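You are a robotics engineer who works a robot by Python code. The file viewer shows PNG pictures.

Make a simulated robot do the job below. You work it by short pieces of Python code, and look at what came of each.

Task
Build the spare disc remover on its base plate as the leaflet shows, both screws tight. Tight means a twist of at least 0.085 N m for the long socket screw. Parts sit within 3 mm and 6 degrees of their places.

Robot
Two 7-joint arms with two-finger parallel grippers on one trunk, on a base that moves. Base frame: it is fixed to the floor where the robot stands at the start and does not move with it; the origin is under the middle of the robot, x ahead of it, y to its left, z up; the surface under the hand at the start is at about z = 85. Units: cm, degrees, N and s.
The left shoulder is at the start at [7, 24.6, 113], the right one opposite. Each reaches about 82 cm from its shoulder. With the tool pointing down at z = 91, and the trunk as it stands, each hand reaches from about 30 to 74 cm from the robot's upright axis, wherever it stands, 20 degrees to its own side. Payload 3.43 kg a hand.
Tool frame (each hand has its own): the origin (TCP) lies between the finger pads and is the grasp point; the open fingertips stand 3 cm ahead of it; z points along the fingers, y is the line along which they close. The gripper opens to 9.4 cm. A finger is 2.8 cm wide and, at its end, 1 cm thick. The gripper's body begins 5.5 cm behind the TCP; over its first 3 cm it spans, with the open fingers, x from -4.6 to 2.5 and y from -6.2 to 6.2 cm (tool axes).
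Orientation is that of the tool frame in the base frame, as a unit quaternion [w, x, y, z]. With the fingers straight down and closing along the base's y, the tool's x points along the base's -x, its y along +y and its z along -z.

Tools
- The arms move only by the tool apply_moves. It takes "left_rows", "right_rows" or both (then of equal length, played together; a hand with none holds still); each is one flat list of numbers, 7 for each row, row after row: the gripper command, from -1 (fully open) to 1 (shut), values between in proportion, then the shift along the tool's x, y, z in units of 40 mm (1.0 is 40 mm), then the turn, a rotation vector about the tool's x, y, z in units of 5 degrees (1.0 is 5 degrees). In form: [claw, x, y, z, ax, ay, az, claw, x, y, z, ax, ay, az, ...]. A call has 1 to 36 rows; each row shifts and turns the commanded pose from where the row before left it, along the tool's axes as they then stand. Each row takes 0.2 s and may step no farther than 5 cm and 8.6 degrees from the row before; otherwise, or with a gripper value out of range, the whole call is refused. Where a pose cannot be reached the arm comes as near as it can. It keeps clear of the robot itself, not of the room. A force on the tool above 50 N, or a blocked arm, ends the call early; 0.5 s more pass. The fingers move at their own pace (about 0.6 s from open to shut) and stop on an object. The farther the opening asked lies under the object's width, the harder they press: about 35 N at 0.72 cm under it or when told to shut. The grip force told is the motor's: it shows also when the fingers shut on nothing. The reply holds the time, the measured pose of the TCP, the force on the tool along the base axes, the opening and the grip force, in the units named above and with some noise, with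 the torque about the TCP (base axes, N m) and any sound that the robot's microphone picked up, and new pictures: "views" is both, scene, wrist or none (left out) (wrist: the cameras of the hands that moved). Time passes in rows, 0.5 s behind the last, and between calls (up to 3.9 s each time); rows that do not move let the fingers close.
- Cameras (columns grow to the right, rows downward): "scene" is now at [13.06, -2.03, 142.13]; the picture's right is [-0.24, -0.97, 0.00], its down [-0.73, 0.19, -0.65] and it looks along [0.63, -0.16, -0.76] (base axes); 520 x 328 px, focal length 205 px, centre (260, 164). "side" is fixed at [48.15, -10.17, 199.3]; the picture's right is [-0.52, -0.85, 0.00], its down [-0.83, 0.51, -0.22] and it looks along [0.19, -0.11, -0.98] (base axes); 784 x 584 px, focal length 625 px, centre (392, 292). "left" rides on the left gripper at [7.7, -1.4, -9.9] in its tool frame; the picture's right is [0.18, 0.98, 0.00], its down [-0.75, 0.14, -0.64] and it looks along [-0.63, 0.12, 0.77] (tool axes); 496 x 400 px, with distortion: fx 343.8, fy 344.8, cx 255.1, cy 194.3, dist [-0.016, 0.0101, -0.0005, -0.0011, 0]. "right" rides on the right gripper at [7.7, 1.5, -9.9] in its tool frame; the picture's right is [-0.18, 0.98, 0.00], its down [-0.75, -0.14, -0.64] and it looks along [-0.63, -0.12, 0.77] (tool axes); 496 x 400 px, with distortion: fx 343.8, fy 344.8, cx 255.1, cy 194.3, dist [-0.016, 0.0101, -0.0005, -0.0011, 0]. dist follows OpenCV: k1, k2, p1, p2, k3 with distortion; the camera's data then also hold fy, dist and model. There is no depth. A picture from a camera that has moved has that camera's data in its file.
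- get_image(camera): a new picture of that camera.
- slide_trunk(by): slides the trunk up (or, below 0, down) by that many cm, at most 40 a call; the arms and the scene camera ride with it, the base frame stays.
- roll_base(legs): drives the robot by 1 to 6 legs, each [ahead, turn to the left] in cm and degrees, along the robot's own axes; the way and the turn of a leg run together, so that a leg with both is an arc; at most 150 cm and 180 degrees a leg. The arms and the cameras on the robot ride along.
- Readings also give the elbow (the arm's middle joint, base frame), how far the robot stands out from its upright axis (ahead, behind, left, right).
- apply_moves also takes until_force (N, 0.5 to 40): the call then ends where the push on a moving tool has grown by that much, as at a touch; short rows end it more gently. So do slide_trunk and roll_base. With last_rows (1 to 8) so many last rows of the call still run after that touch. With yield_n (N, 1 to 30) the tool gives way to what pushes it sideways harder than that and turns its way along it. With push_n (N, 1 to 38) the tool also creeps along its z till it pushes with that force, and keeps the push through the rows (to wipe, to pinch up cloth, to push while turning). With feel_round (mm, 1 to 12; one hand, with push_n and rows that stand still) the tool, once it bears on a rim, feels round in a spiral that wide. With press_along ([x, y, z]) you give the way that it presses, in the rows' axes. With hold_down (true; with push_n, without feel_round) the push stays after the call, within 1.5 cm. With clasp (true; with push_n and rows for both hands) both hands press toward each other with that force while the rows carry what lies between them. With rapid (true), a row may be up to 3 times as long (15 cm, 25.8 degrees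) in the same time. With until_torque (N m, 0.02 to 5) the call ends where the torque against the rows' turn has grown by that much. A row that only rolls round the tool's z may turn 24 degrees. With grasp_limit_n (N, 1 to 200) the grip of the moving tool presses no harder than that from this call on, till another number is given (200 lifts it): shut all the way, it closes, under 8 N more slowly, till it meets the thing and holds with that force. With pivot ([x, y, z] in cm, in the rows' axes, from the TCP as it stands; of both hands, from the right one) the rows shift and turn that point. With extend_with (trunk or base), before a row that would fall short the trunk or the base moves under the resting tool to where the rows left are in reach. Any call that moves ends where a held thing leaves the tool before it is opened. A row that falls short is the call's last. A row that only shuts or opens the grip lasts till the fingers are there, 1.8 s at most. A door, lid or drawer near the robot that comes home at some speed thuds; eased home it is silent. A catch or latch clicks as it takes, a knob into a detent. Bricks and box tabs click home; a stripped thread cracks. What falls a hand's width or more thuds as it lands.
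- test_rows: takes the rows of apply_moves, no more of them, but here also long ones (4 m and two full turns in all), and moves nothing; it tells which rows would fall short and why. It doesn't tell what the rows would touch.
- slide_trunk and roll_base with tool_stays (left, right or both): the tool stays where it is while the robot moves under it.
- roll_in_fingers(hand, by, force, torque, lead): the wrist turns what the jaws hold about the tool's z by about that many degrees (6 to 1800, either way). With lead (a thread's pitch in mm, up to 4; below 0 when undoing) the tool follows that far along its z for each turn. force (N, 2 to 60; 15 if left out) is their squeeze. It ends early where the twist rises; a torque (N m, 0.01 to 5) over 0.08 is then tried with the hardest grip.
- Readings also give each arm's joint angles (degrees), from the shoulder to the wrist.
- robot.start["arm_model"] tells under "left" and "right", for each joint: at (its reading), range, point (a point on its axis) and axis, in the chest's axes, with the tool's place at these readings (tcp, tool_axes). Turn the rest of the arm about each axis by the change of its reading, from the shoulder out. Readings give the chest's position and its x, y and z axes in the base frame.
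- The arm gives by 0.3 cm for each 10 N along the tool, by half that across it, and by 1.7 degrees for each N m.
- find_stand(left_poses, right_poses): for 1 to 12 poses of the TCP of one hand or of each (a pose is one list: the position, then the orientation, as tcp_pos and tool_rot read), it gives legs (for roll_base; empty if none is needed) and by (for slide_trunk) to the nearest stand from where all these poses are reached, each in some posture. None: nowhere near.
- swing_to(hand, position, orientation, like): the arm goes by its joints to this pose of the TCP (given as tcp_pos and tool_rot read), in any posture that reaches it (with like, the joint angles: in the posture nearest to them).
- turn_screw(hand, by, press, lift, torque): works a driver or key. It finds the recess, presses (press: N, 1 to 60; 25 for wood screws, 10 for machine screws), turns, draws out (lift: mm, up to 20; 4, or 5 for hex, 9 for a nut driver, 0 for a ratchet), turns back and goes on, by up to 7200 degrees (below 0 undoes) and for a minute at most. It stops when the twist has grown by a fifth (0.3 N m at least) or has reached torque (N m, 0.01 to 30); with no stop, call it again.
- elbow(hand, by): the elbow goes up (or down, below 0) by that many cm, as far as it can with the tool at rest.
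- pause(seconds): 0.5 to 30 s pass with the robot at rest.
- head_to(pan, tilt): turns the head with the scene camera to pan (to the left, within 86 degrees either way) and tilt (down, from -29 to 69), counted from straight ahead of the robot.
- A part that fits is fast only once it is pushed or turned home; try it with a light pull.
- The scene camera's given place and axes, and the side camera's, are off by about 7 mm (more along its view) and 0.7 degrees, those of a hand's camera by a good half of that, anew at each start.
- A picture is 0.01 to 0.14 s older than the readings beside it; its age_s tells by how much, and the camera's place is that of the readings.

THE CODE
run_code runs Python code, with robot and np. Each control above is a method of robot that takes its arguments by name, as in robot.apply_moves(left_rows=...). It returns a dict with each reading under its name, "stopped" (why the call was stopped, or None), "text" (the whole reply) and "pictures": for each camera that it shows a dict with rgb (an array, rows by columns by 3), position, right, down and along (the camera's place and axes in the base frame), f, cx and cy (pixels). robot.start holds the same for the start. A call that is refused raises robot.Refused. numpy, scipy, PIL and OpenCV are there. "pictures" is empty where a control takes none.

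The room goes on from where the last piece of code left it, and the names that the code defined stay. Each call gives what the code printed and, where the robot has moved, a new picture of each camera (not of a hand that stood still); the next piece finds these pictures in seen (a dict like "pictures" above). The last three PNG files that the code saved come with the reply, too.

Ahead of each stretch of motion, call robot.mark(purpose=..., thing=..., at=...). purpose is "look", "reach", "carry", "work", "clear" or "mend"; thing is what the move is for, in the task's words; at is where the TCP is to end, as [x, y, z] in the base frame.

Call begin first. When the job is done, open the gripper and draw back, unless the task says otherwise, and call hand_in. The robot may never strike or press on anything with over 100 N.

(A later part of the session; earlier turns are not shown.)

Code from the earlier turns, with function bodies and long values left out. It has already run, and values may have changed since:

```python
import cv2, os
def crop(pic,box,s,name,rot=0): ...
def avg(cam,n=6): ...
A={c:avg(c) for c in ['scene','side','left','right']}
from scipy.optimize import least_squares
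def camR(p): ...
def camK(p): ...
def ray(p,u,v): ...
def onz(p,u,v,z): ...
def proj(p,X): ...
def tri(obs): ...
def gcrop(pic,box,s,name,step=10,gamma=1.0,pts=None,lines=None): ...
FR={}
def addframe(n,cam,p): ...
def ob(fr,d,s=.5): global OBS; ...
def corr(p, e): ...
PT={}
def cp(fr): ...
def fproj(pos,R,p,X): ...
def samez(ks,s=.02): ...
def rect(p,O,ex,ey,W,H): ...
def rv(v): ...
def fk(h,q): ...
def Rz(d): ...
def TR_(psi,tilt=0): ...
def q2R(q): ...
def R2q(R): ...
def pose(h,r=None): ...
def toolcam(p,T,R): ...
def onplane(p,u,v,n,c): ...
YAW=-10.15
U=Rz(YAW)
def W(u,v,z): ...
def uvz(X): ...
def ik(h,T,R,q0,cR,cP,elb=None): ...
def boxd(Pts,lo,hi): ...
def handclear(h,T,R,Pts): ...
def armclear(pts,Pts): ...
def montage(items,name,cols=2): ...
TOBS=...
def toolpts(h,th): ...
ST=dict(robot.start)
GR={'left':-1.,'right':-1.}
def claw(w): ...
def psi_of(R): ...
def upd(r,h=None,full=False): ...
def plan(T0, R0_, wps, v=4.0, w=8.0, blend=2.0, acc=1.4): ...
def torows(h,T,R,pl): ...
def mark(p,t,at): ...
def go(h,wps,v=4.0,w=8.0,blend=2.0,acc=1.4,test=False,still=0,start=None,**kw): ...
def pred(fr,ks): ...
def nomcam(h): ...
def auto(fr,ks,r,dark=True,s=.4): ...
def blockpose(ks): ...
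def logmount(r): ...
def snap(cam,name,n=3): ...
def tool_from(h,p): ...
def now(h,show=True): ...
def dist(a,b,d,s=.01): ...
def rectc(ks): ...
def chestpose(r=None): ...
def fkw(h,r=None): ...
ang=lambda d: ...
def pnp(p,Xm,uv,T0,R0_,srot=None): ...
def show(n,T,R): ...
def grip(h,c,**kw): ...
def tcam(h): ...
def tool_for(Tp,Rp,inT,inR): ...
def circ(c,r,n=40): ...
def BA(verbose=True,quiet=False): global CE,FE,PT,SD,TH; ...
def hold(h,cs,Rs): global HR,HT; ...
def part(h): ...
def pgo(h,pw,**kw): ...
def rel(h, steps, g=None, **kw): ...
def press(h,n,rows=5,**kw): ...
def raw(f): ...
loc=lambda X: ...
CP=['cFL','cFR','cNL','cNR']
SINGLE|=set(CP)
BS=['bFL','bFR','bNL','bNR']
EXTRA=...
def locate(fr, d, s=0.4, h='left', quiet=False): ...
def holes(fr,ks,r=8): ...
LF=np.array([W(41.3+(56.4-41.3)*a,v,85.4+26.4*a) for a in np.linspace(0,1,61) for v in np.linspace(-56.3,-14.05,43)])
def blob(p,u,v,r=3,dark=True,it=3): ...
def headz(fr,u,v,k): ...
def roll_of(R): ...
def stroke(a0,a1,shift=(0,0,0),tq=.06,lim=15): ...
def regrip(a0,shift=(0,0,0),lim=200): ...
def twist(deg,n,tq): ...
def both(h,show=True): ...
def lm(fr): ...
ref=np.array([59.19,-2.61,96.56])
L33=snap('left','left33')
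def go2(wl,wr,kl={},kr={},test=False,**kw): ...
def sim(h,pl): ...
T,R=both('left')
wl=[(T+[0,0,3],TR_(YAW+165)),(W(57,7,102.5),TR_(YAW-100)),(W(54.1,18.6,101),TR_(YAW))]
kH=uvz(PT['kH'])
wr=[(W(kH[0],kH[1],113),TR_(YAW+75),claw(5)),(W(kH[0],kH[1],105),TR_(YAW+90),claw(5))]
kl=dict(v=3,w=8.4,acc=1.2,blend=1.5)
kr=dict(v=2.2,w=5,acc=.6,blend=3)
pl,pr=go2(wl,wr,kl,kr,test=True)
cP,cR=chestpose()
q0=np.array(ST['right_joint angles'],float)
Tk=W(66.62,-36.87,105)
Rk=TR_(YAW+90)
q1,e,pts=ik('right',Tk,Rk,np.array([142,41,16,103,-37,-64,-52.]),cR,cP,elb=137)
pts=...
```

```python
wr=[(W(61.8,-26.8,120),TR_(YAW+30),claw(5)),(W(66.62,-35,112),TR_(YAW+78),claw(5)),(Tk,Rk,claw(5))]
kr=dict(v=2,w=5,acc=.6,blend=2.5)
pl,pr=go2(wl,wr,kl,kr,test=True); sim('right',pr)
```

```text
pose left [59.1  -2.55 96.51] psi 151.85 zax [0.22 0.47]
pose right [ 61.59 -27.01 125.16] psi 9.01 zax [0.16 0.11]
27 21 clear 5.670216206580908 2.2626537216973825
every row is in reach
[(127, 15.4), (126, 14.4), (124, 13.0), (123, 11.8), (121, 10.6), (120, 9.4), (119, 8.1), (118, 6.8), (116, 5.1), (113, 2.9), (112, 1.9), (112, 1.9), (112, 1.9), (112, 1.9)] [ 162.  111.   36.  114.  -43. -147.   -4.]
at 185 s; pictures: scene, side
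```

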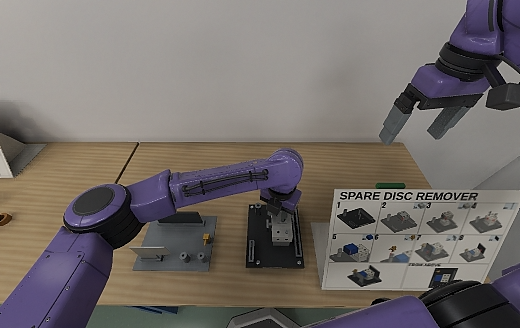

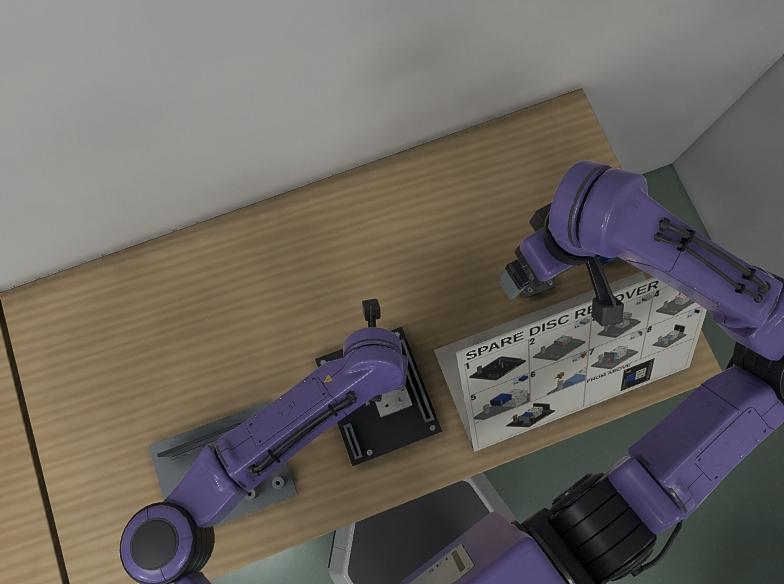

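```python
wr=[(W(62.3,-26.8,120),TR_(YAW+30),claw(5)),(W(66.62,-35,112.5),TR_(YAW+80),claw(5)),(Tk+[0,0,2.5],Rk,claw(5))]
mark('reach','hex key',Tk-[0,0,6])
r=go2(wl,wr,kl,kr)
if isinstance(r,dict):
    print(uvz(r['right_elbow']),armclear(fkw('right')[2],LF))
    R35=snap('right','right35'); L35=snap('left','left35'); C35=snap('scene','scene35')
    gcrop(R35,(160,0,340,170),6,'a.png',gamma=.7,pts=pred('right35',['kH','kFL','kNL','kNR']).values())
```

```text
pose left [59.1  -2.55 96.51] psi 151.85 zax [0.22 0.47]
pose right [ 61.59 -27.01 125.16] psi 9.01 zax [0.16 0.11]
27 20 clear 5.670216206580908 2.492277152528597
every row is in reach
left t 191.1 uvz [ 54.24  18.72 100.99] psi -0.3 zax [ 0.1 -0.3] F [ 0.6  0.  -0.3] M [0.039 0.007 0.   ] w 3.23 g 0.1 q [125.  28.  54. 119. -49. -72.  80.]
right t 191.1 uvz [ 66.79 -36.98 107.52] psi 90.0 zax [-0.1 -0.1] F [ 1.  -0.8  1. ] M [ 0.    0.   -0.01] w 5.04 g 0.0 q [ 149.  104.   48.  113.  -41. -141.   -8.]
   stopped: None ["left joints allow a turn about the tool's z of: [300.0, -150.0]", "right joints allow a turn about the tool's z of: [190.0, -180.0]"]
[ 37.508 -49.149 115.8  ] 4.90156054741564
at 191 s; pictures: scene, right, left, side, a.png
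```

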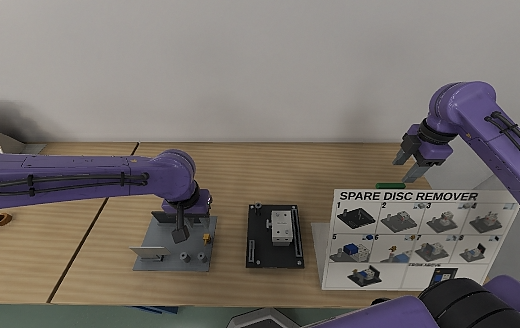

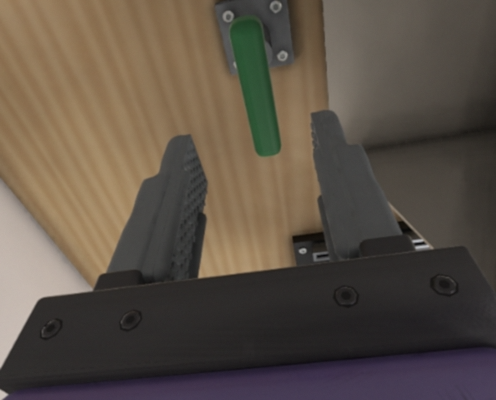

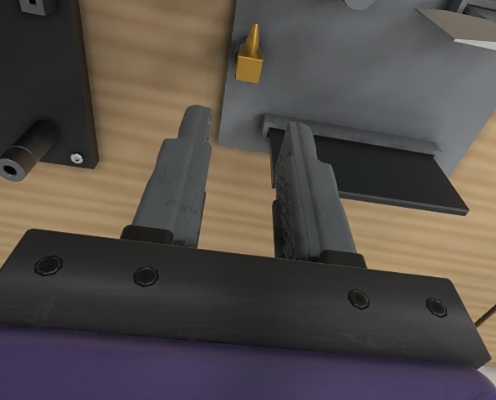

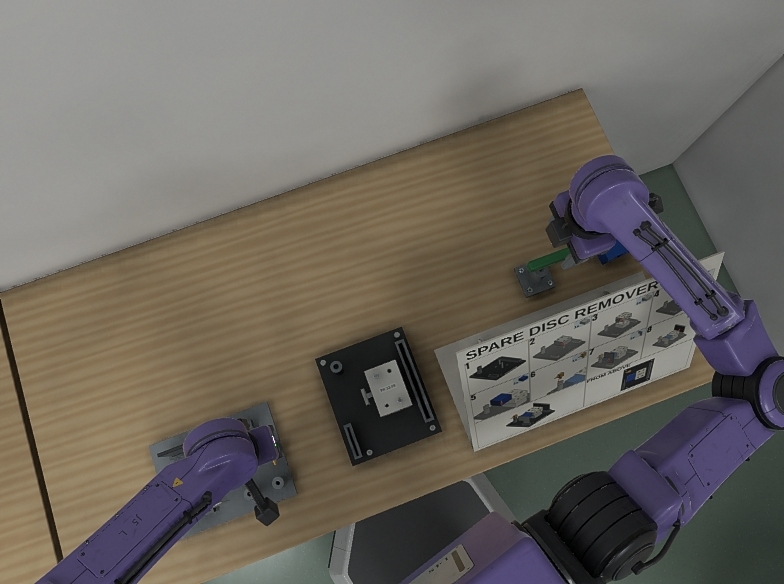

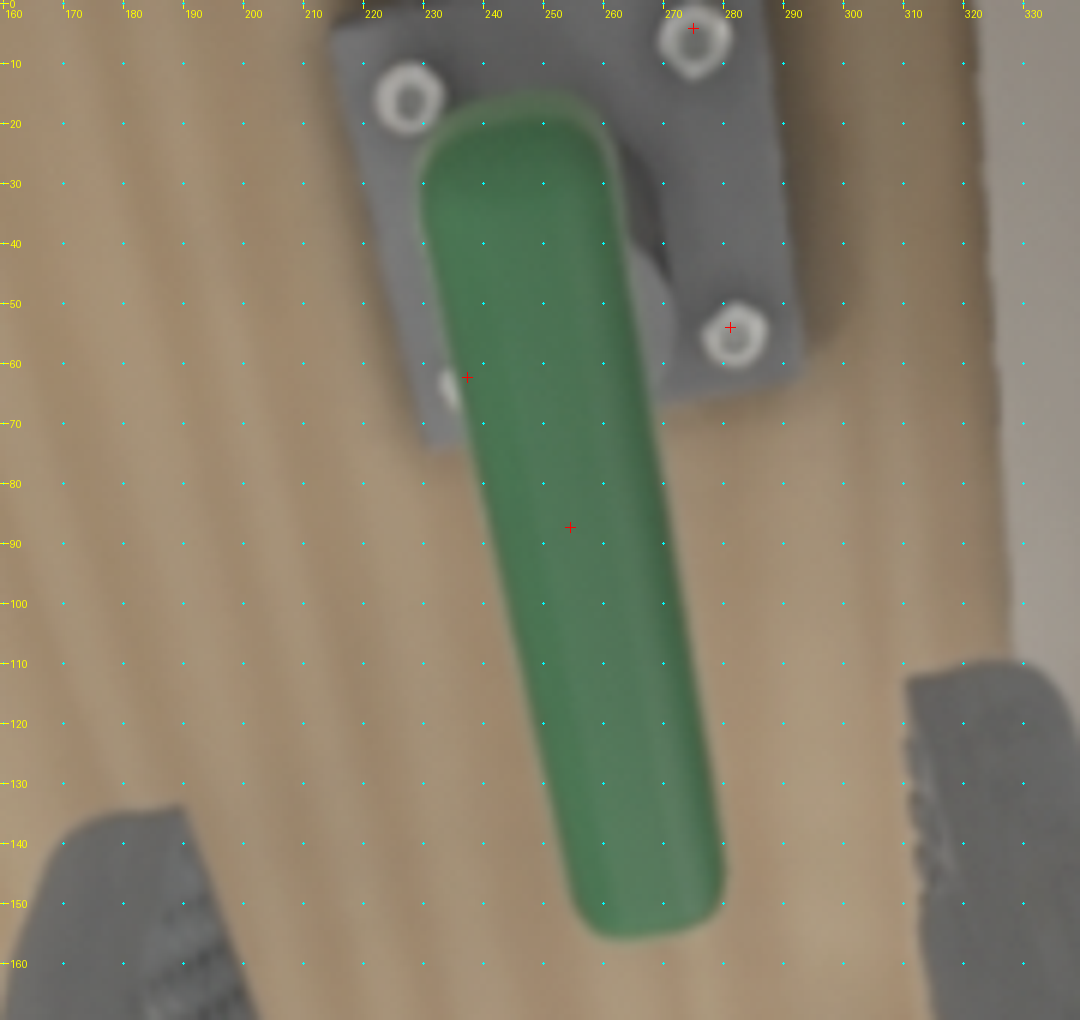

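```python
ob('right35',dict(kNR=(275.3,6.8),kNL=(282,55.6),kFR=(227.8,16.2)),.5); SINGLE|={'kFR'}; PT['kFR']=PT['kFL']+PT['kNR']-PT['kNL']
auto('right35',['sFR'],6,False,.7)
KS=['kFL','kFR','kNL','kNR']
EXTRA+=[samez(KS),dist('kFL','kFR',4),dist('kNL','kNR',4),dist('kFL','kNL',4),dist('kFR','kNR',4),dist('kFL','kNR',32**.5)]
TOBS['right']+=[('tip',1,-1,5.04,190.2,133.4),('tip',1,1,5.04,310.2,112.2)]
auto('left35',['sFL'],9,False,.7); ob('left35',dict(nz=(249.5,69)),1.0); ob('left16',dict(nz=(333.7,108.5)),.5)
BA(KS+BS+['kH','nz','post','cFL','cNR'],quiet=True)
def greenpts(p,box):
    x0,y0,x1,y1=box; a=cv2.resize(p['f32'][y0:y1,x0:x1].astype(np.float32),None,fx=4,fy=4,interpolation=cv2.INTER_CUBIC)
    g=a[...,1]-a[...,0]; m=(g>5).astype(np.uint8); n,lab,st,_=cv2.connectedComponentsWithStats(m); m=(lab==1+np.argmax(st[1:,4])).astype(np.uint8)
    c=cv2.findContours(m,cv2.RETR_EXTERNAL,cv2.CHAIN_APPROX_NONE)[0][0][:,0,:]; return (c+.5)/4-.5+[x0,y0]
Dd=np.array([[np.cos(a),np.sin(a)] for a in np.linspace(0,2*np.pi,72,endpoint=False)])
sil={f:greenpts(FR[f][1],b) for f,b in dict(right35=(215,5,295,165),right15=(120,50,215,90),side0=(520,238,585,278)).items()}
def hmodel(x):
    c,yaw,pit,Lh,ry,rz,e=x[:3],x[3],x[4],x[5],x[6],x[7],x[8]
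    a,b=np.meshgrid(np.linspace(0,2*np.pi,36,endpoint=False),np.linspace(0,np.pi/2,6)); a,b=a.ravel(),b.ravel()
    Pm=np.c_[(ry-e+e*np.cos(b))*np.cos(a),Lh-e+e*np.sin(b),(rz-e+e*np.cos(b))*np.sin(a)]; Pm=np.r_[Pm,Pm*[1,-1,1]]
    return (Pm@(Rz(yaw)@rv([np.radians(pit),0,0])).T+c)@U.T
cps={f:cp(f) for f in sil}
def f(x):
    Pm=hmodel(x); return np.concatenate([((proj(cps[k],Pm)@Dd.T).max(0)-(s@Dd.T).max(0)) for k,s in sil.items()])
o=least_squares(f,[66.6,-36.9,97.7,0,0,4.3,.9,.9,.4]); print(o.x,np.sqrt((o.fun**2).mean())); KH=o.x
print('stand',uvz(np.mean([PT[k] for k in KS],0)),'holder top',uvz(onplane(cp('right15'),176.6,48.5,U[:,0],66.6)), uvz(cp('right35')['position']-raw('right35')['position']))
```

```text
right35 {'sFR': [0.1, 0.2]}
left35 {'sFL': [-1.2, -1.2]}

post uvz [63.19   3.242 91.917] [0.049 0.047 0.105]
nz uvz [54.106 18.64  89.424] [0.052 0.048 0.119]
cFL uvz [59.179 -2.603 93.294] [0.038 0.038 0.083]
cNR uvz [53.973 -4.986 93.292] [0.038 0.039 0.083]
bFL uvz [ 69.101 -49.515  88.335] [0.124 0.279 0.537]
bNL uvz [ 64.403 -49.906  88.334] [0.097 0.276 0.537]
bNR uvz [ 64.847 -55.659  88.334] [0.096 0.323 0.537]
bFR uvz [ 69.595 -55.291  88.335] [0.121 0.326 0.537]
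kFL uvz [ 68.541 -34.767  86.366] [0.061 0.064 0.162]
kNL uvz [ 64.542 -34.747  86.365] [0.062 0.061 0.162]
kNR uvz [ 64.519 -38.746  86.367] [0.063 0.062 0.162]
kH uvz [ 66.653 -36.902  97.719] [0.131 0.178 0.483]
kFR uvz [ 68.519 -38.767  86.366] [0.065 0.063 0.163]
[ 66.566 -36.747  97.85   -0.006  -1.028   4.115   0.917   1.281   0.44 ] 0.5265437722245576
stand [ 66.53  -36.757  86.366] holder top [ 66.6   -36.843  90.679] [-0.005 -0.034  0.011]
at 191 s; pictures: none, as the robot has not moved
```

```python
r=upd(robot.elbow(hand='right',by=22),'right'); print(uvz(r['right_elbow']),armclear(fkw('right')[2],LF))
R36=snap('right','right36')
def bright(fr,ks,r): return {k:np.array(blob(FR[fr][1],*uv,r,False,6)) for k,uv in pred(fr,ks).items()}
T,R=locate('right36',bright('right36',['kNL','kFR'],8)|bright('right36',['sFR'],6)); both('right')
Tg=W(66.55,-36.75,99.55)
pl=go('right',[(Tg,Rk,claw(3.4))],start=(T,R),v=2,acc=.6,test=True); sim('right',pl)
```

```text
right t 194.1 uvz [ 66.79 -36.95 107.53] psi 90.0 zax [-0.1 -0.2] F [-0.3  0.1 -0.3] M [-0.023  0.016  0.   ] w 5.04 g 0.1 q [ 30. 112. 147. 113. -43. -99. -35.]
   stopped: None ['right hand out of reach, approached as far as the arm can: row 1']
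[ 35.857 -48.378 130.24 ] 8.957026986735826
located [ 66.698 -36.846 107.509] psi 90.15 zax [-0.17 -0.13] rms 0.19
pose right [ 66.75 -36.89 107.54] psi 90.08 zax [-0.11 -0.18]
7 rows; leaflet clearance 4.0 every row is in reach
[(130, 8.6), (130, 7.0), (129, 5.5), (129, 4.9)] [ 28. 108. 138. 114. -55. -85. -38.]
at 194 s; pictures: scene, side
```

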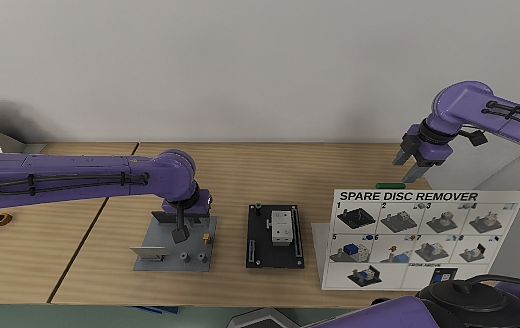

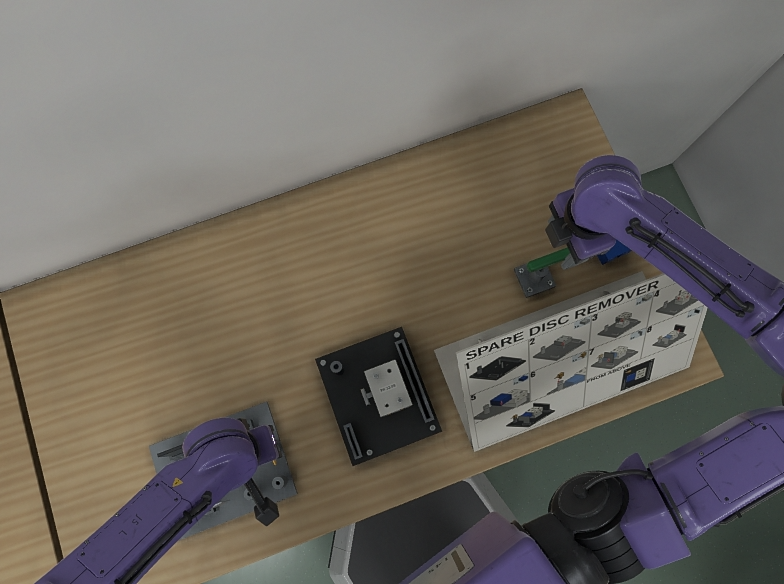

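```python
r=go('right',[(Tg,Rk,claw(3.4))],start=(T,R),v=2,acc=.6,views='none'); print(uvz(r['right_elbow']),armclear(fkw('right')[2],LF))
R37=snap('right','right37'); both('right')
gcrop(R37,(150,0,380,260),4.5,'a.png',gamma=.7,pts=pred('right37',KS+['sFR']).values())
```

```text
right t 195.9 uvz [ 66.56 -36.81  99.32] psi 89.6 zax [0.3 0. ] F [0.4 0.7 0.4] M [-0.01  -0.002 -0.02 ] w 3.43 g 0.1 q [ 45. 104. 124. 114. -58. -92. -35.]
   stopped: None ["right joints allow a turn about the tool's z of: [210.0, -140.0]"]
[ 36.219 -49.38  125.34 ] 4.000875208924299
pose right [ 66.58 -36.75  99.35] psi 89.62 zax [0.25 0.04]
at 196 s; pictures: scene, right, side, a.png
```

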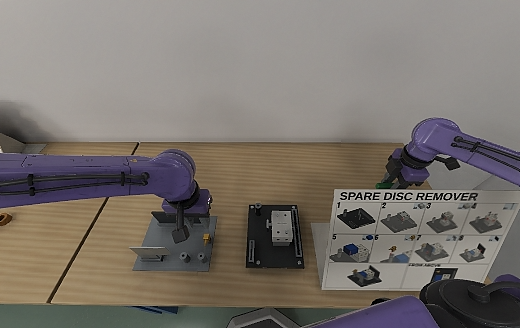

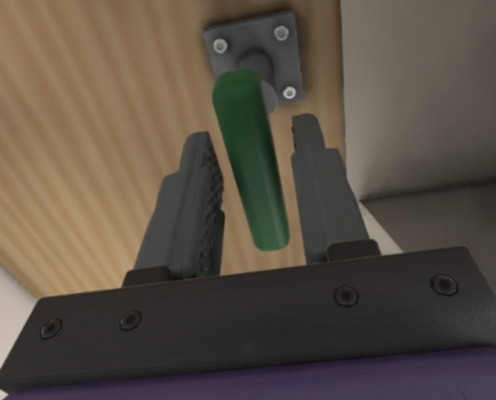

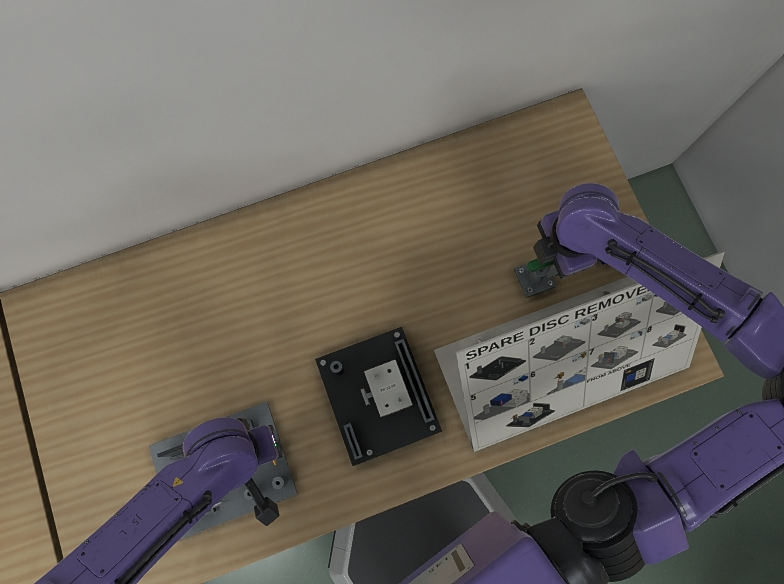

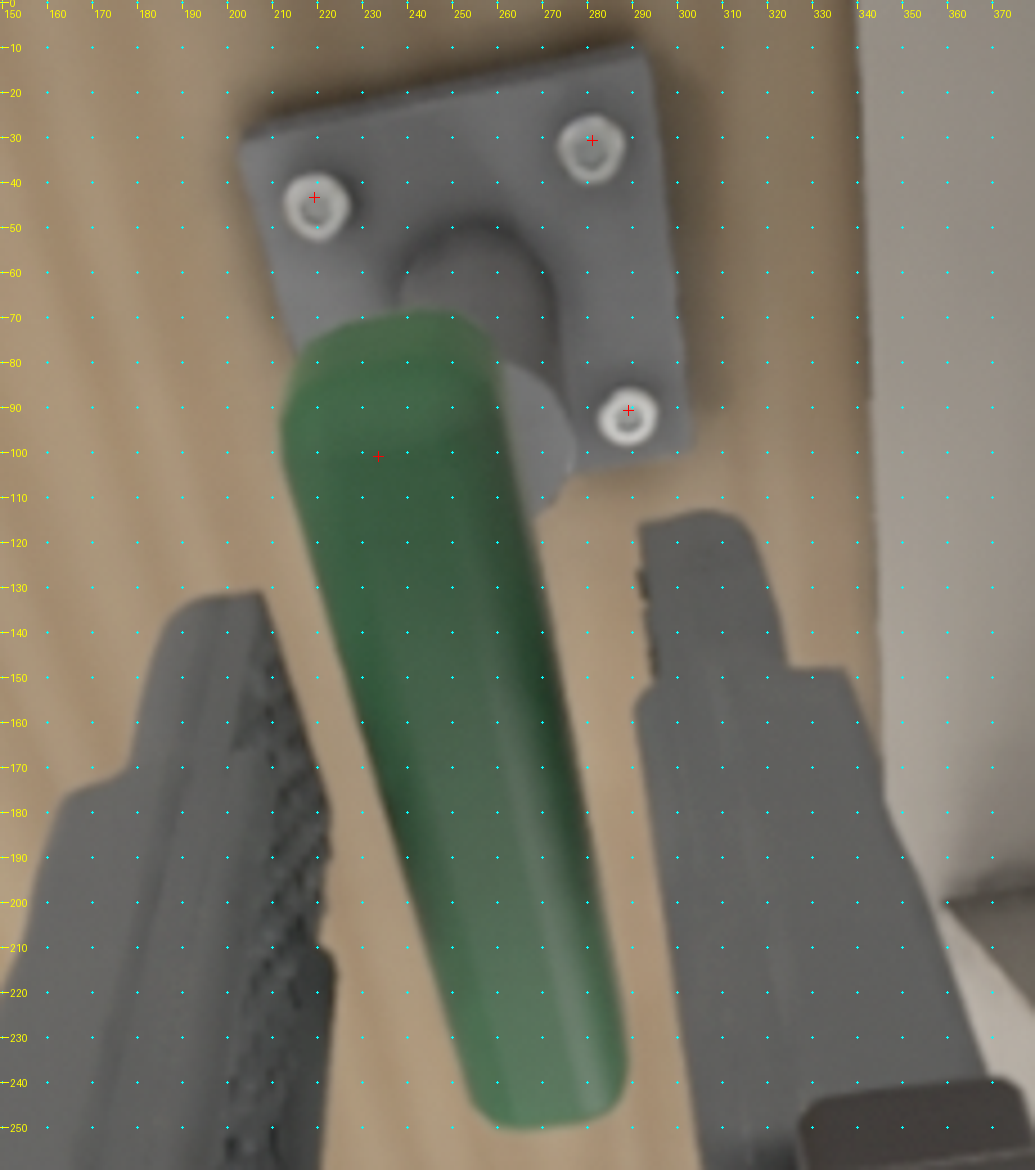

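```python
ob('right37',dict(kNR=(281,33),kNL=(289.1,92.3),kFR=(219.9,45.7)),.5)
TOBS['right']+=[('tip',1,-1,3.43,207.9,130.6),('tip',1,1,3.43,291.1,115.6)]
r=grip('right',1)
R38=snap('right','right38'); T,R=locate('right38',bright('right38',['kNL','kFR','kNR'],10)); TK0,RK0=T,R
print('reading',uvz(pose('right')[0]))
sil['right37']=greenpts(R37,(200,60,300,258)); cps={k:cp(k) for k in sil}; locate('right37',dict(kNR=(281,33),kNL=(289.1,92.3),kFR=(219.9,45.7))); cps['right37']=cp('right37')
o=least_squares(f,KH); print(o.x,np.sqrt((o.fun**2).mean())); KH=o.x
Th=np.r_[PT['cFL'][:2],109]
wp=[(T+[0,0,7],R),(T+W(0,4,12.5),R),(W(65.5,-10,112.5),R),(Th+[0,0,2],R),(Th,R)]
pl=go('right',wp,start=(T,R),v=3,acc=.7,blend=1.7,test=True); sim('right',pl)
crop(R38,(150,0,380,260),3,'a.png')
```

```text
right t 196.5 uvz [ 66.76 -36.79  99.5 ] psi 89.6 zax [ 0.3 -0.1] F [0.3 0.7 3.2] M [0.015 0.084 0.01 ] w 1.7 g 34.8 q [ 45. 104. 124. 114. -58. -92. -35.]
   stopped: None ["right joints allow a turn about the tool's z of: [210.0, -140.0]"]
located [ 66.567 -36.787  99.507] psi 89.64 zax [ 0.14 -0.1 ] rms 0.27
reading [ 66.758 -36.791  99.5  ]
located [ 66.583 -36.808  99.372] psi 89.62 zax [ 0.15 -0.02] rms 0.18
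[ 66.554 -36.736  97.934  -0.311  -0.685   4.176   0.908   1.071   0.476] 0.6630659244694606
21 rows; leaflet clearance 3.0 every row is in reach
[(126, 4.4), (126, 6.1), (126, 8.9), (124, 10.7), (121, 7.8), (121, 6.5), (121, 5.3), (121, 4.0), (123, 4.8), (123, 5.3), (123, 4.8)] [  93.   51.  100.  125.  -40. -122.   42.]
at 197 s; pictures: scene, right, side, a.png
```

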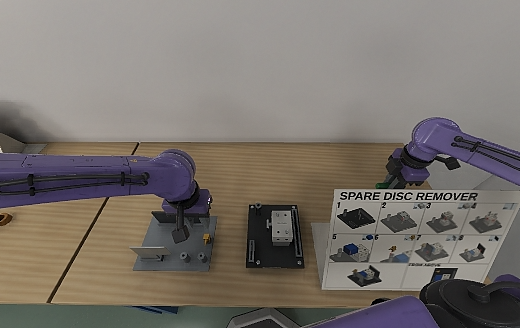

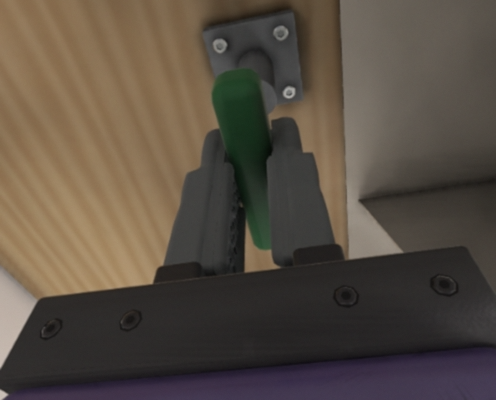

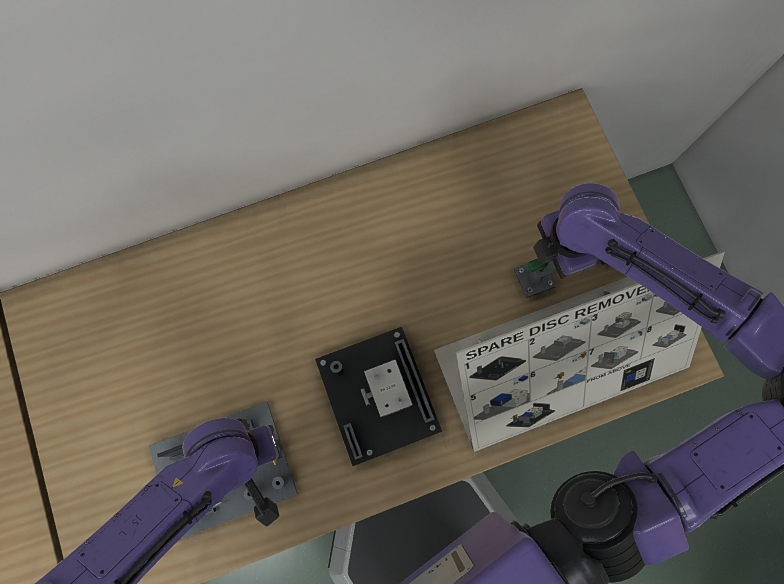

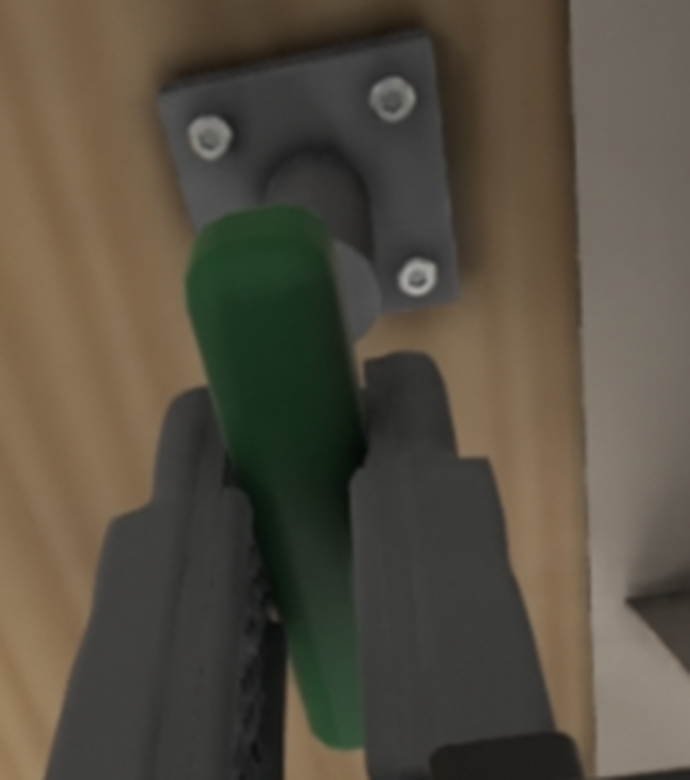

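```python
R180=TR_(YAW+175)
wp=[(T+[0,0,7],R),(T+W(0,4,14),R),(W(65.5,-12,114),TR_(YAW+150)),(Th+[0,0,2],R180),(Th,R180)]
pl=go('right',wp,start=(T,R),v=3,acc=.7,blend=1.7,test=True); sim('right',pl)
mark('carry','hex key',Th-[0,0,2])
r=go('right',wp,start=(T,R),v=3,acc=.7,blend=1.7,still=1,views='none'); print(uvz(r['right_elbow']),armclear(fkw('right')[2],LF))
T,R=both('right')
R39=snap('right','right39'); C39=snap('scene','scene39',8)
ax=[T+R@[0,0,z] for z in(4,10,11,12,13,14)]
montage([(R38,(150,0,380,260),3),(R39,(150,0,380,260),3,dict(pts=pred('right39',CP).values()))],'a.png')
gcrop(C39,(255,185,305,245),18,'b.png',gamma=.7,pts=list(pred('scene39',CP).values())+list(proj(cp('scene39'),ax)))
```

```text
22 rows; leaflet clearance 3.0 every row is in reach
[(126, 4.4), (126, 6.1), (126, 9.0), (124, 11.1), (122, 8.9), (120, 6.5), (120, 4.9), (121, 3.8), (120, 2.9), (120, 2.5), (120, 1.7)] [  82.   49.  110.  125.  -38. -132.  -36.]
right t 201.4 uvz [ 59.1   -2.6  109.09] psi 175.0 zax [0.2 0.2] F [-0.1 -0.5  0.8] M [-0.012  0.008  0.02 ] w 1.7 g 35.0 q [  78.   48.  115.  125.  -36. -138.  -32.]
   stopped: None ["right joints allow a turn about the tool's z of: [290.0, -160.0]"]
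[ 56.334 -34.228 117.41 ] -0.18049058584646183
pose right [ 59.08  -2.58 109.09] psi 174.94 zax [0.22 0.17]
at 201 s; pictures: scene, right, side, a.png, b.png
```

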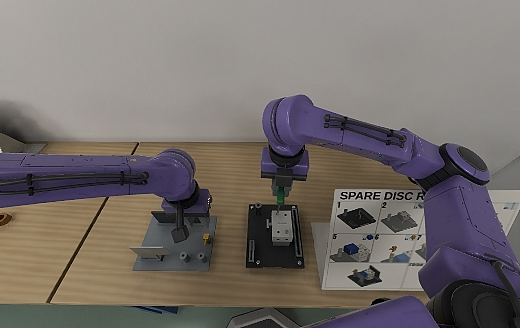

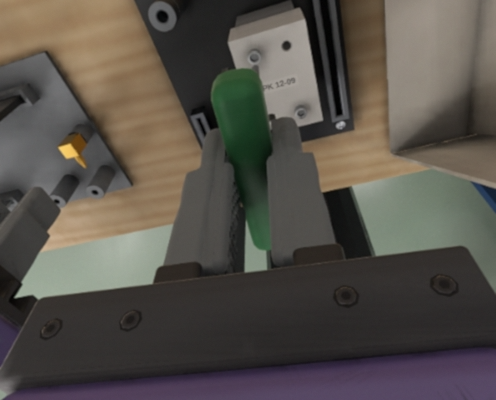

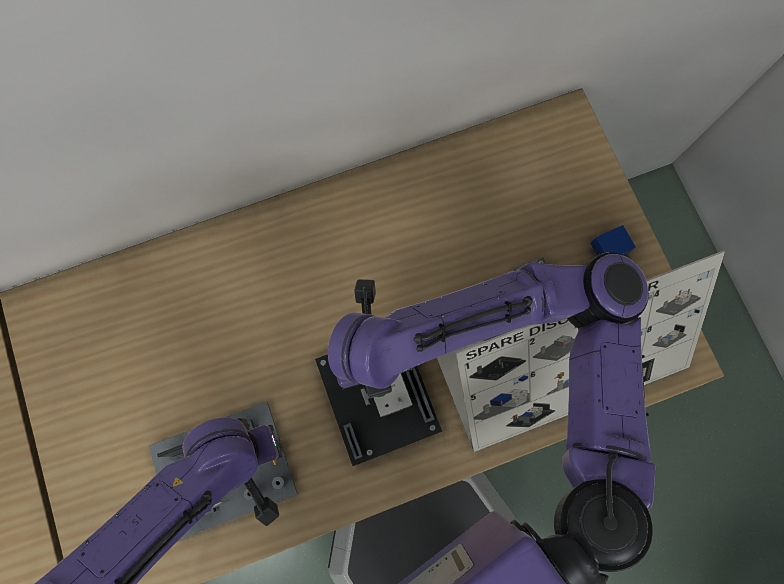

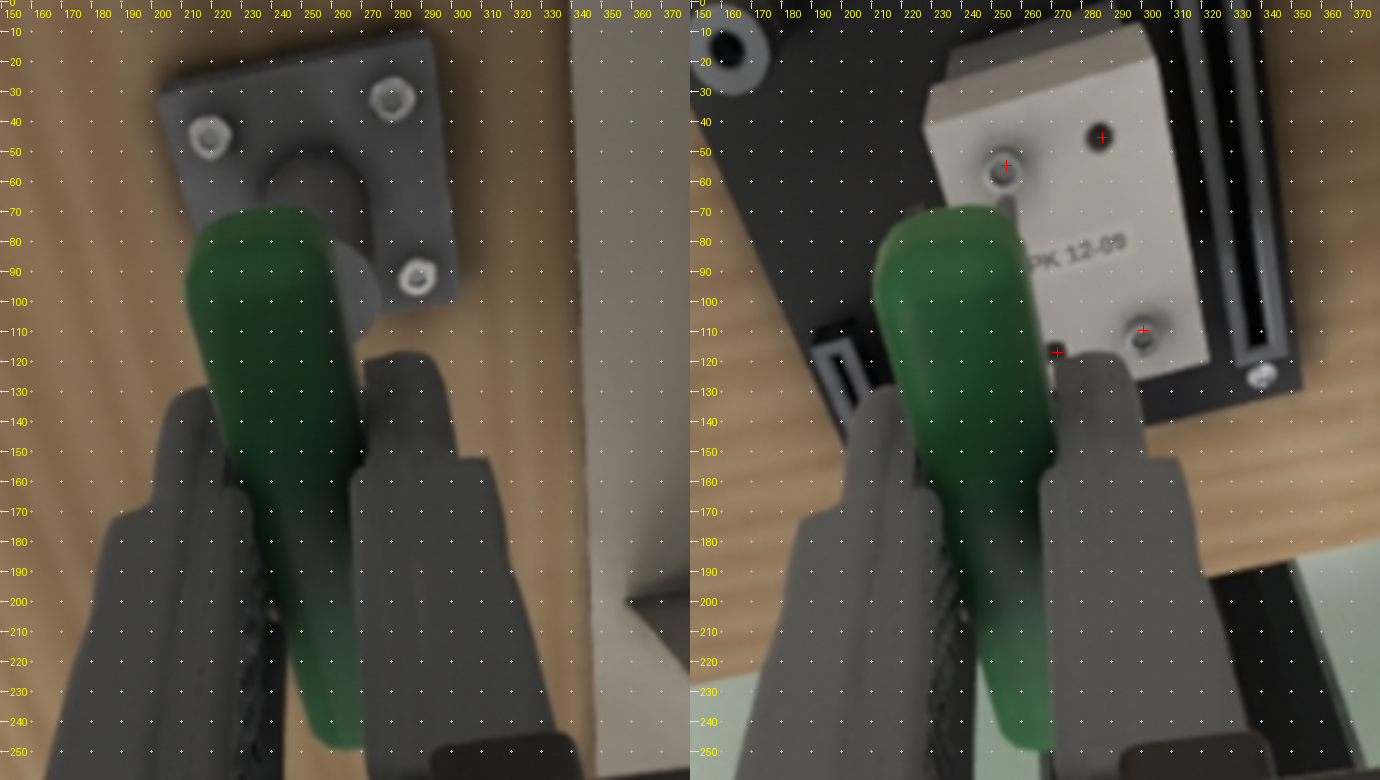

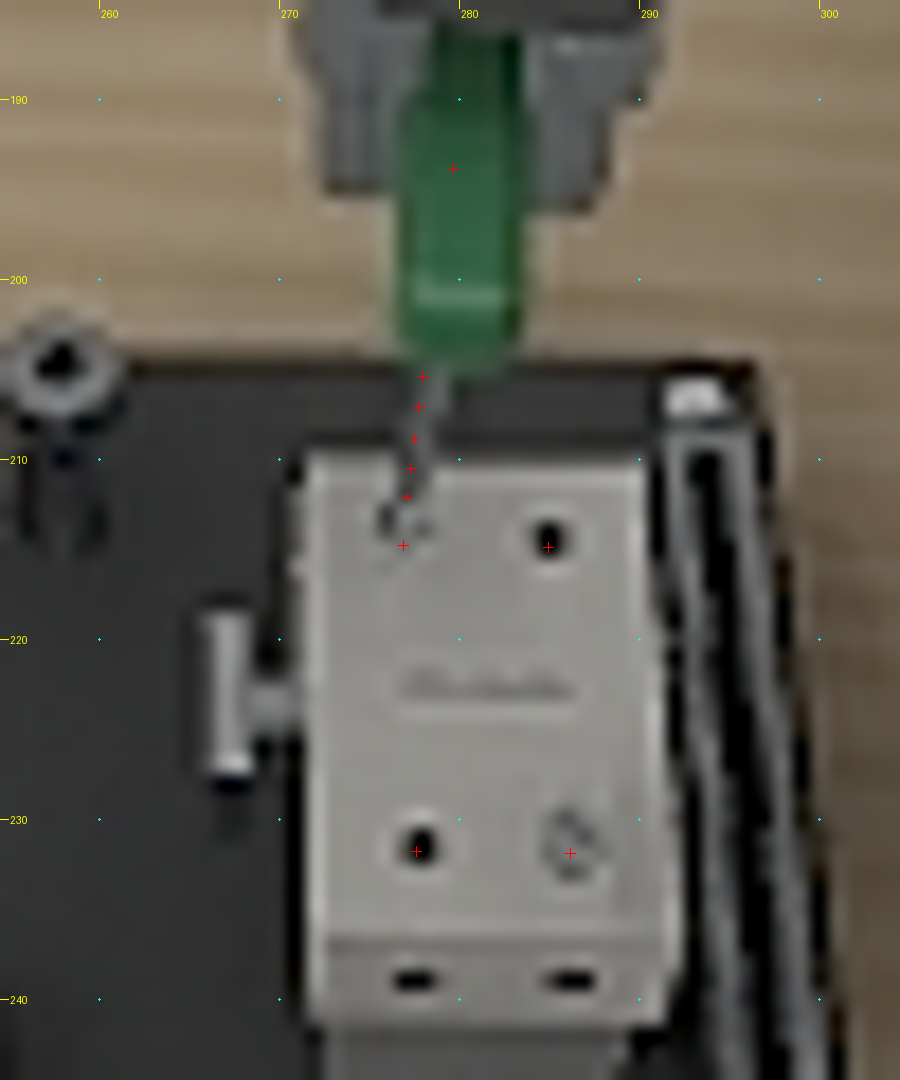

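```python
r=upd(robot.elbow(hand='right',by=20),'right'); print(uvz(r['right_elbow']),armclear(fkw('right')[2],LF))
R40=snap('right','right40'); S40=snap('side','side40')
montage([(q,b,8) for b in[(680,235,740,290),(425,335,485,390)] for q in(A['side'],S40)],'a.png')
T,R=locate('right40',holes('right40',['cFR'],7)|bright('right40',['sNR'],7)|{'post':np.array(blob(R40,*pred('right40',['post'])['post'],8,True,6))})
gcrop(R40,(235,35,315,125),11,'b.png',gamma=.7,pts=list(pred('right40',CP).values())+list(proj(cp('right40'),[PT['cFL']+[0,0,.6],PT['cNR']+[0,0,.6],T+R@[0,0,13],T+R@[0,0,14]])))
```

```text
right t 203.5 uvz [ 59.13  -2.64 109.07] psi 175.0 zax [0.2 0.2] F [-1.3 -0.2  0.3] M [-0.041  0.003  0.01 ] w 1.7 g 34.9 q [140.  42.  52. 125. -36. -84. -70.]
   stopped: None []
[ 51.353 -33.87  137.47 ] 10.853360758573547
located [ 59.087  -2.687 109.072] psi 175.10 zax [0.17 0.21] rms 0.34
at 204 s; pictures: scene, side, a.png, b.png
```

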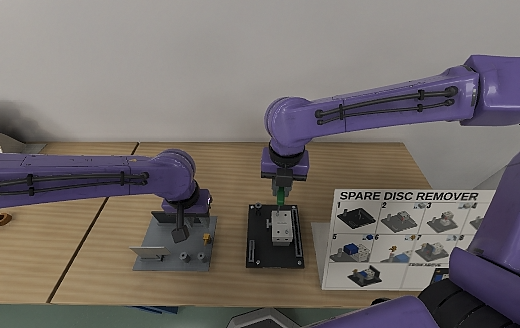

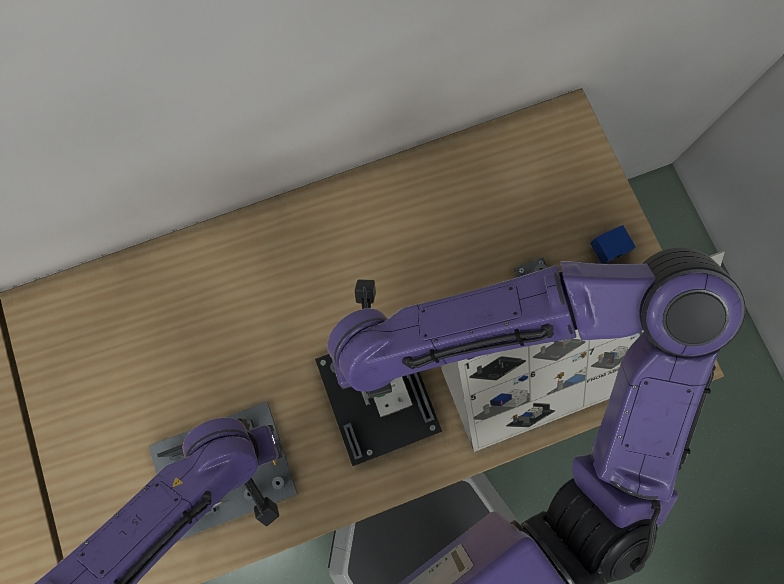

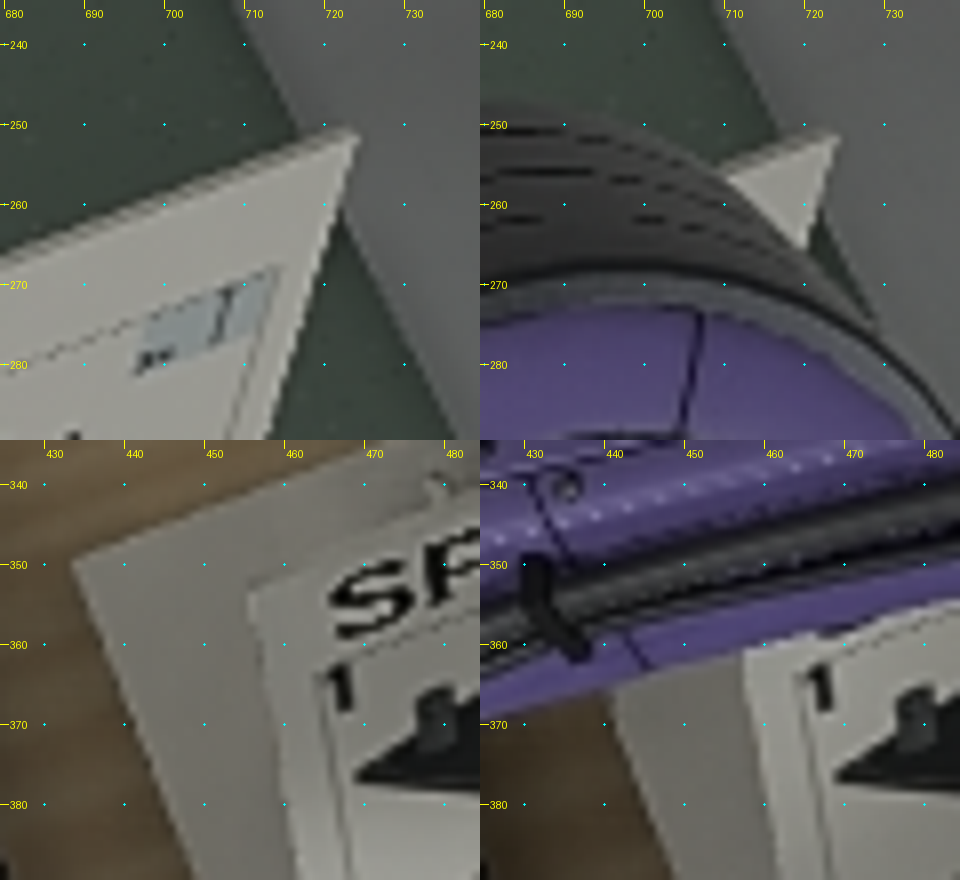

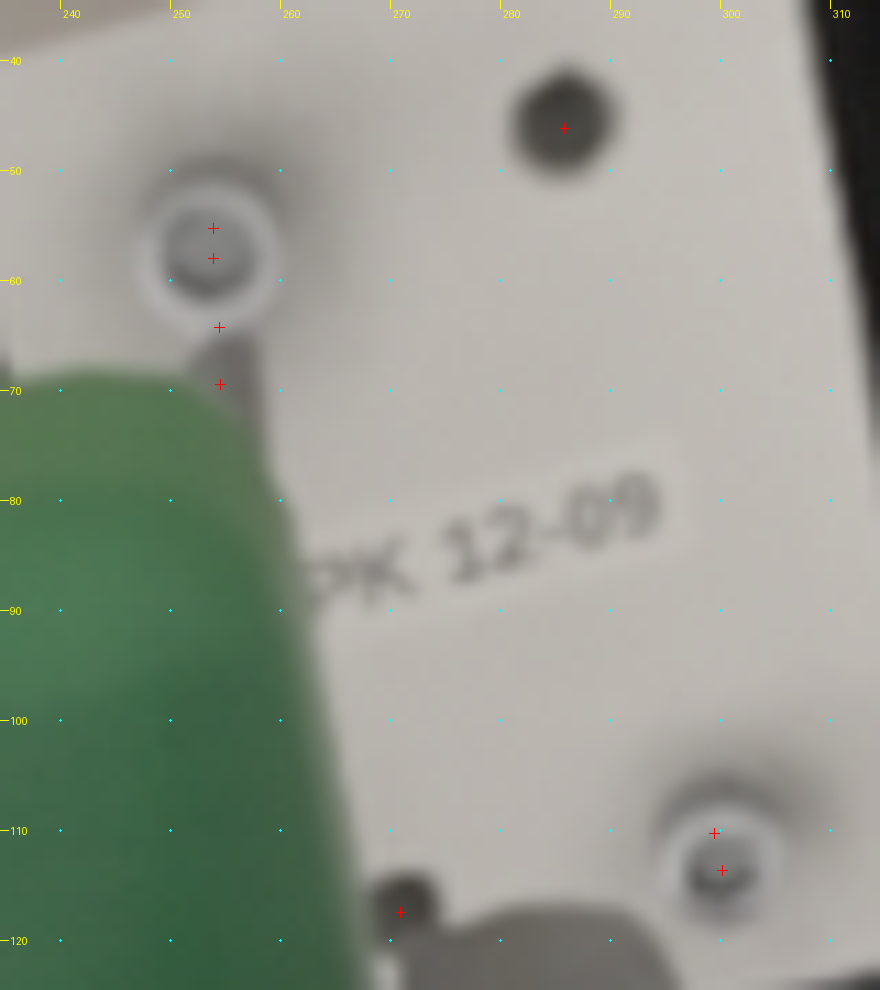

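```python
tr=tcam('right'); ktip=onz(tr,254.5,68.3,13.2); print(ktip)
e=uvz(T+R@ktip-PT['cFL']-[0,0,.6]); print(e)
r=rel('right',[(-e[0],-e[1],.6-e[2],3)])
def locR(fr): return locate(fr,holes(fr,['cFR'],7)|bright(fr,['sNR'],7))
R41=snap('right','right41'); T,R=locR('right41'); print(uvz(T+R@ktip-PT['cFL']-[0,0,.6]))
gcrop(R41,(235,35,315,125),11,'b.png',gamma=.7,pts=list(pred('right41',CP).values())+list(proj(cp('right41'),[PT['cFL']+[0,0,.6],PT['cNR']+[0,0,.6]])))
```

```text
[ 0.006 -0.    13.2  ]
[-0.046 -0.036  1.978]
right t 204.5 uvz [ 59.33  -2.58 107.68] psi 175.0 zax [0.2 0.2] F [ 0.2 -0.3 -0.8] M [0.03  0.005 0.01 ] w 1.7 g 34.9 q [138.  42.  51. 125. -39. -82. -70.]
   stopped: None ["right joints allow a turn about the tool's z of: [300.0, -160.0]"]
located [ 59.269  -2.657 107.594] psi 174.79 zax [0.23 0.15] rms 0.45
[ 0.149 -0.021  0.5  ]
at 205 s; pictures: scene, right, side, b.png
```

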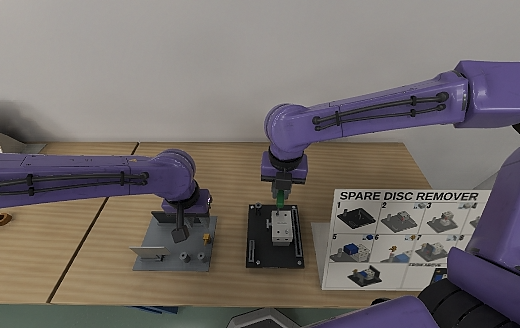

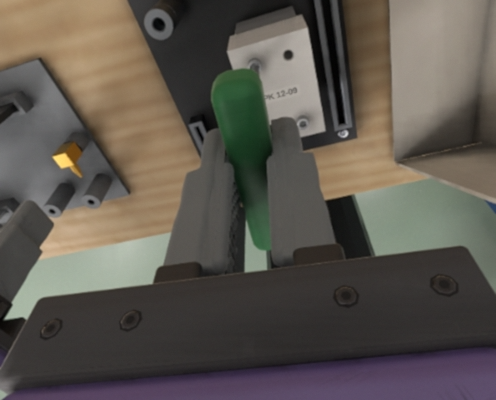

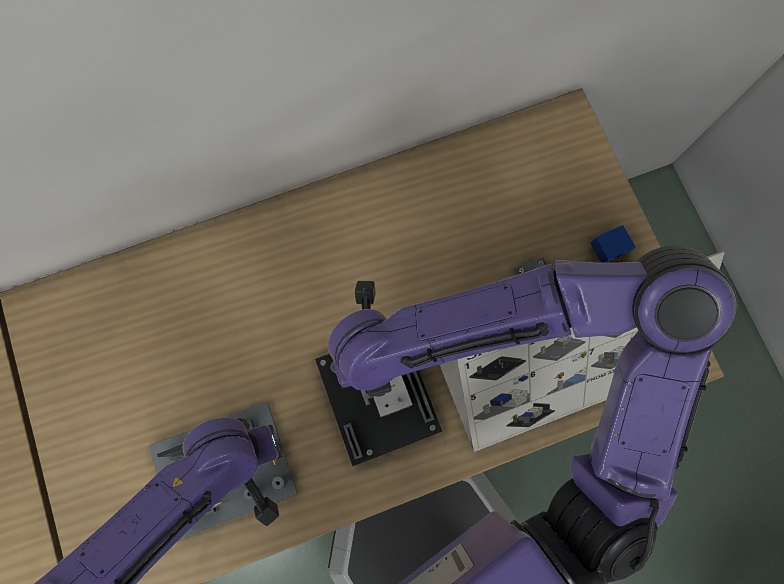

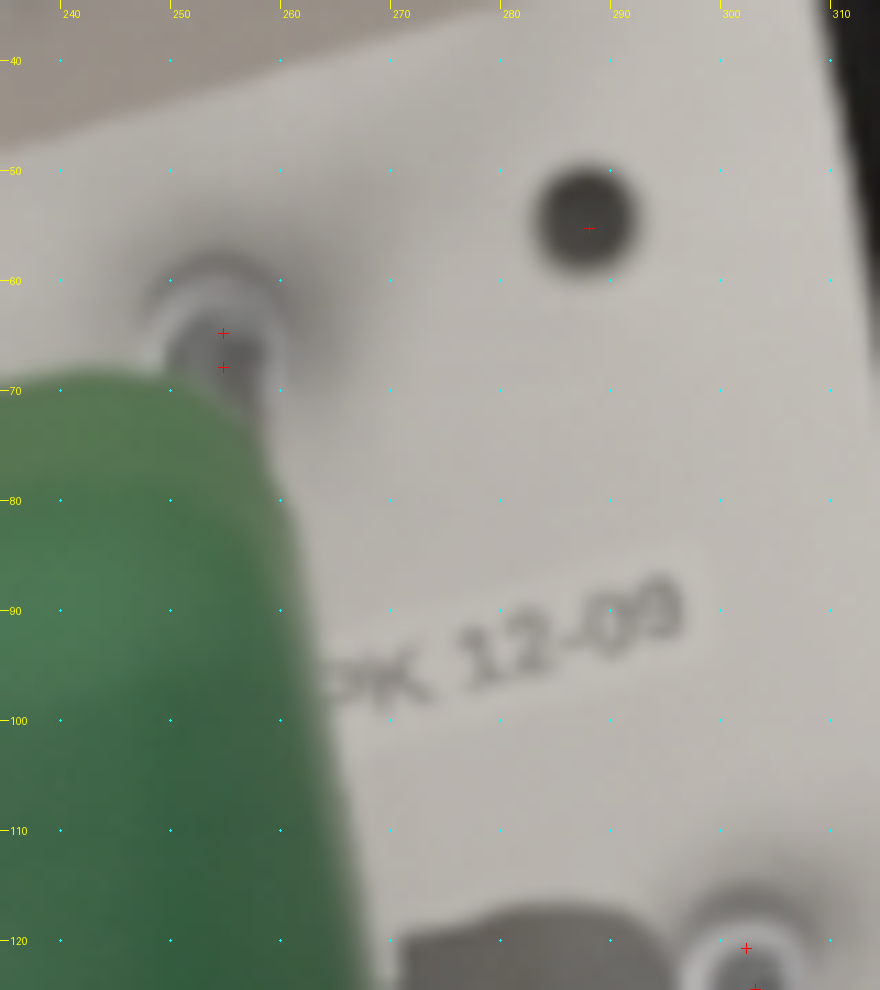

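```python
mark('work','long socket screw',T-[0,0,.8])
r=rel('right',[(-.12,.02,0,1)])
r=upd(robot.turn_screw(hand='right',by=240,press=10,lift=5,torque=0.15),'right'); print(uvz(r['right_elbow']))
R42=snap('right','right42'); T,R=both('right'); print(uvz(T+R@ktip-PT['cFL']-[0,0,.6]))
gcrop(R42,(150,0,380,260),4,'a.png',gamma=.7,pts=list(pred('right42',CP).values()))
```

```text
right t 205.1 uvz [ 59.15  -2.51 107.68] psi 175.0 zax [0.2 0.2] F [ 0.  -0.2 -0.7] M [-0.012  0.008  0.   ] w 1.7 g 35.7 q [138.  42.  51. 125. -39. -82. -70.]
   stopped: None ["right joints allow a turn about the tool's z of: [300.0, -160.0]"]
right t 267.8 uvz [ 58.7   -2.68 107.63] psi -97.9 zax [-0.2  1.5] F [0.2 0.1 0.3] M [-0.018 -0.013  0.02 ] w 1.7 g 35.1 q [ 130.   47.   60.  126.  -41.  -89. -152.]
   stopped: the bit has found no recess ['turned: 0.0', 'stopped: the bit has found no recess']
[ 52.774 -35.627 133.42 ]
pose right [ 58.65  -2.62 107.62] psi -97.94 zax [-0.2   1.42]
[-0.578  0.316  0.532]
at 268 s; pictures: scene, right, side, a.png
```

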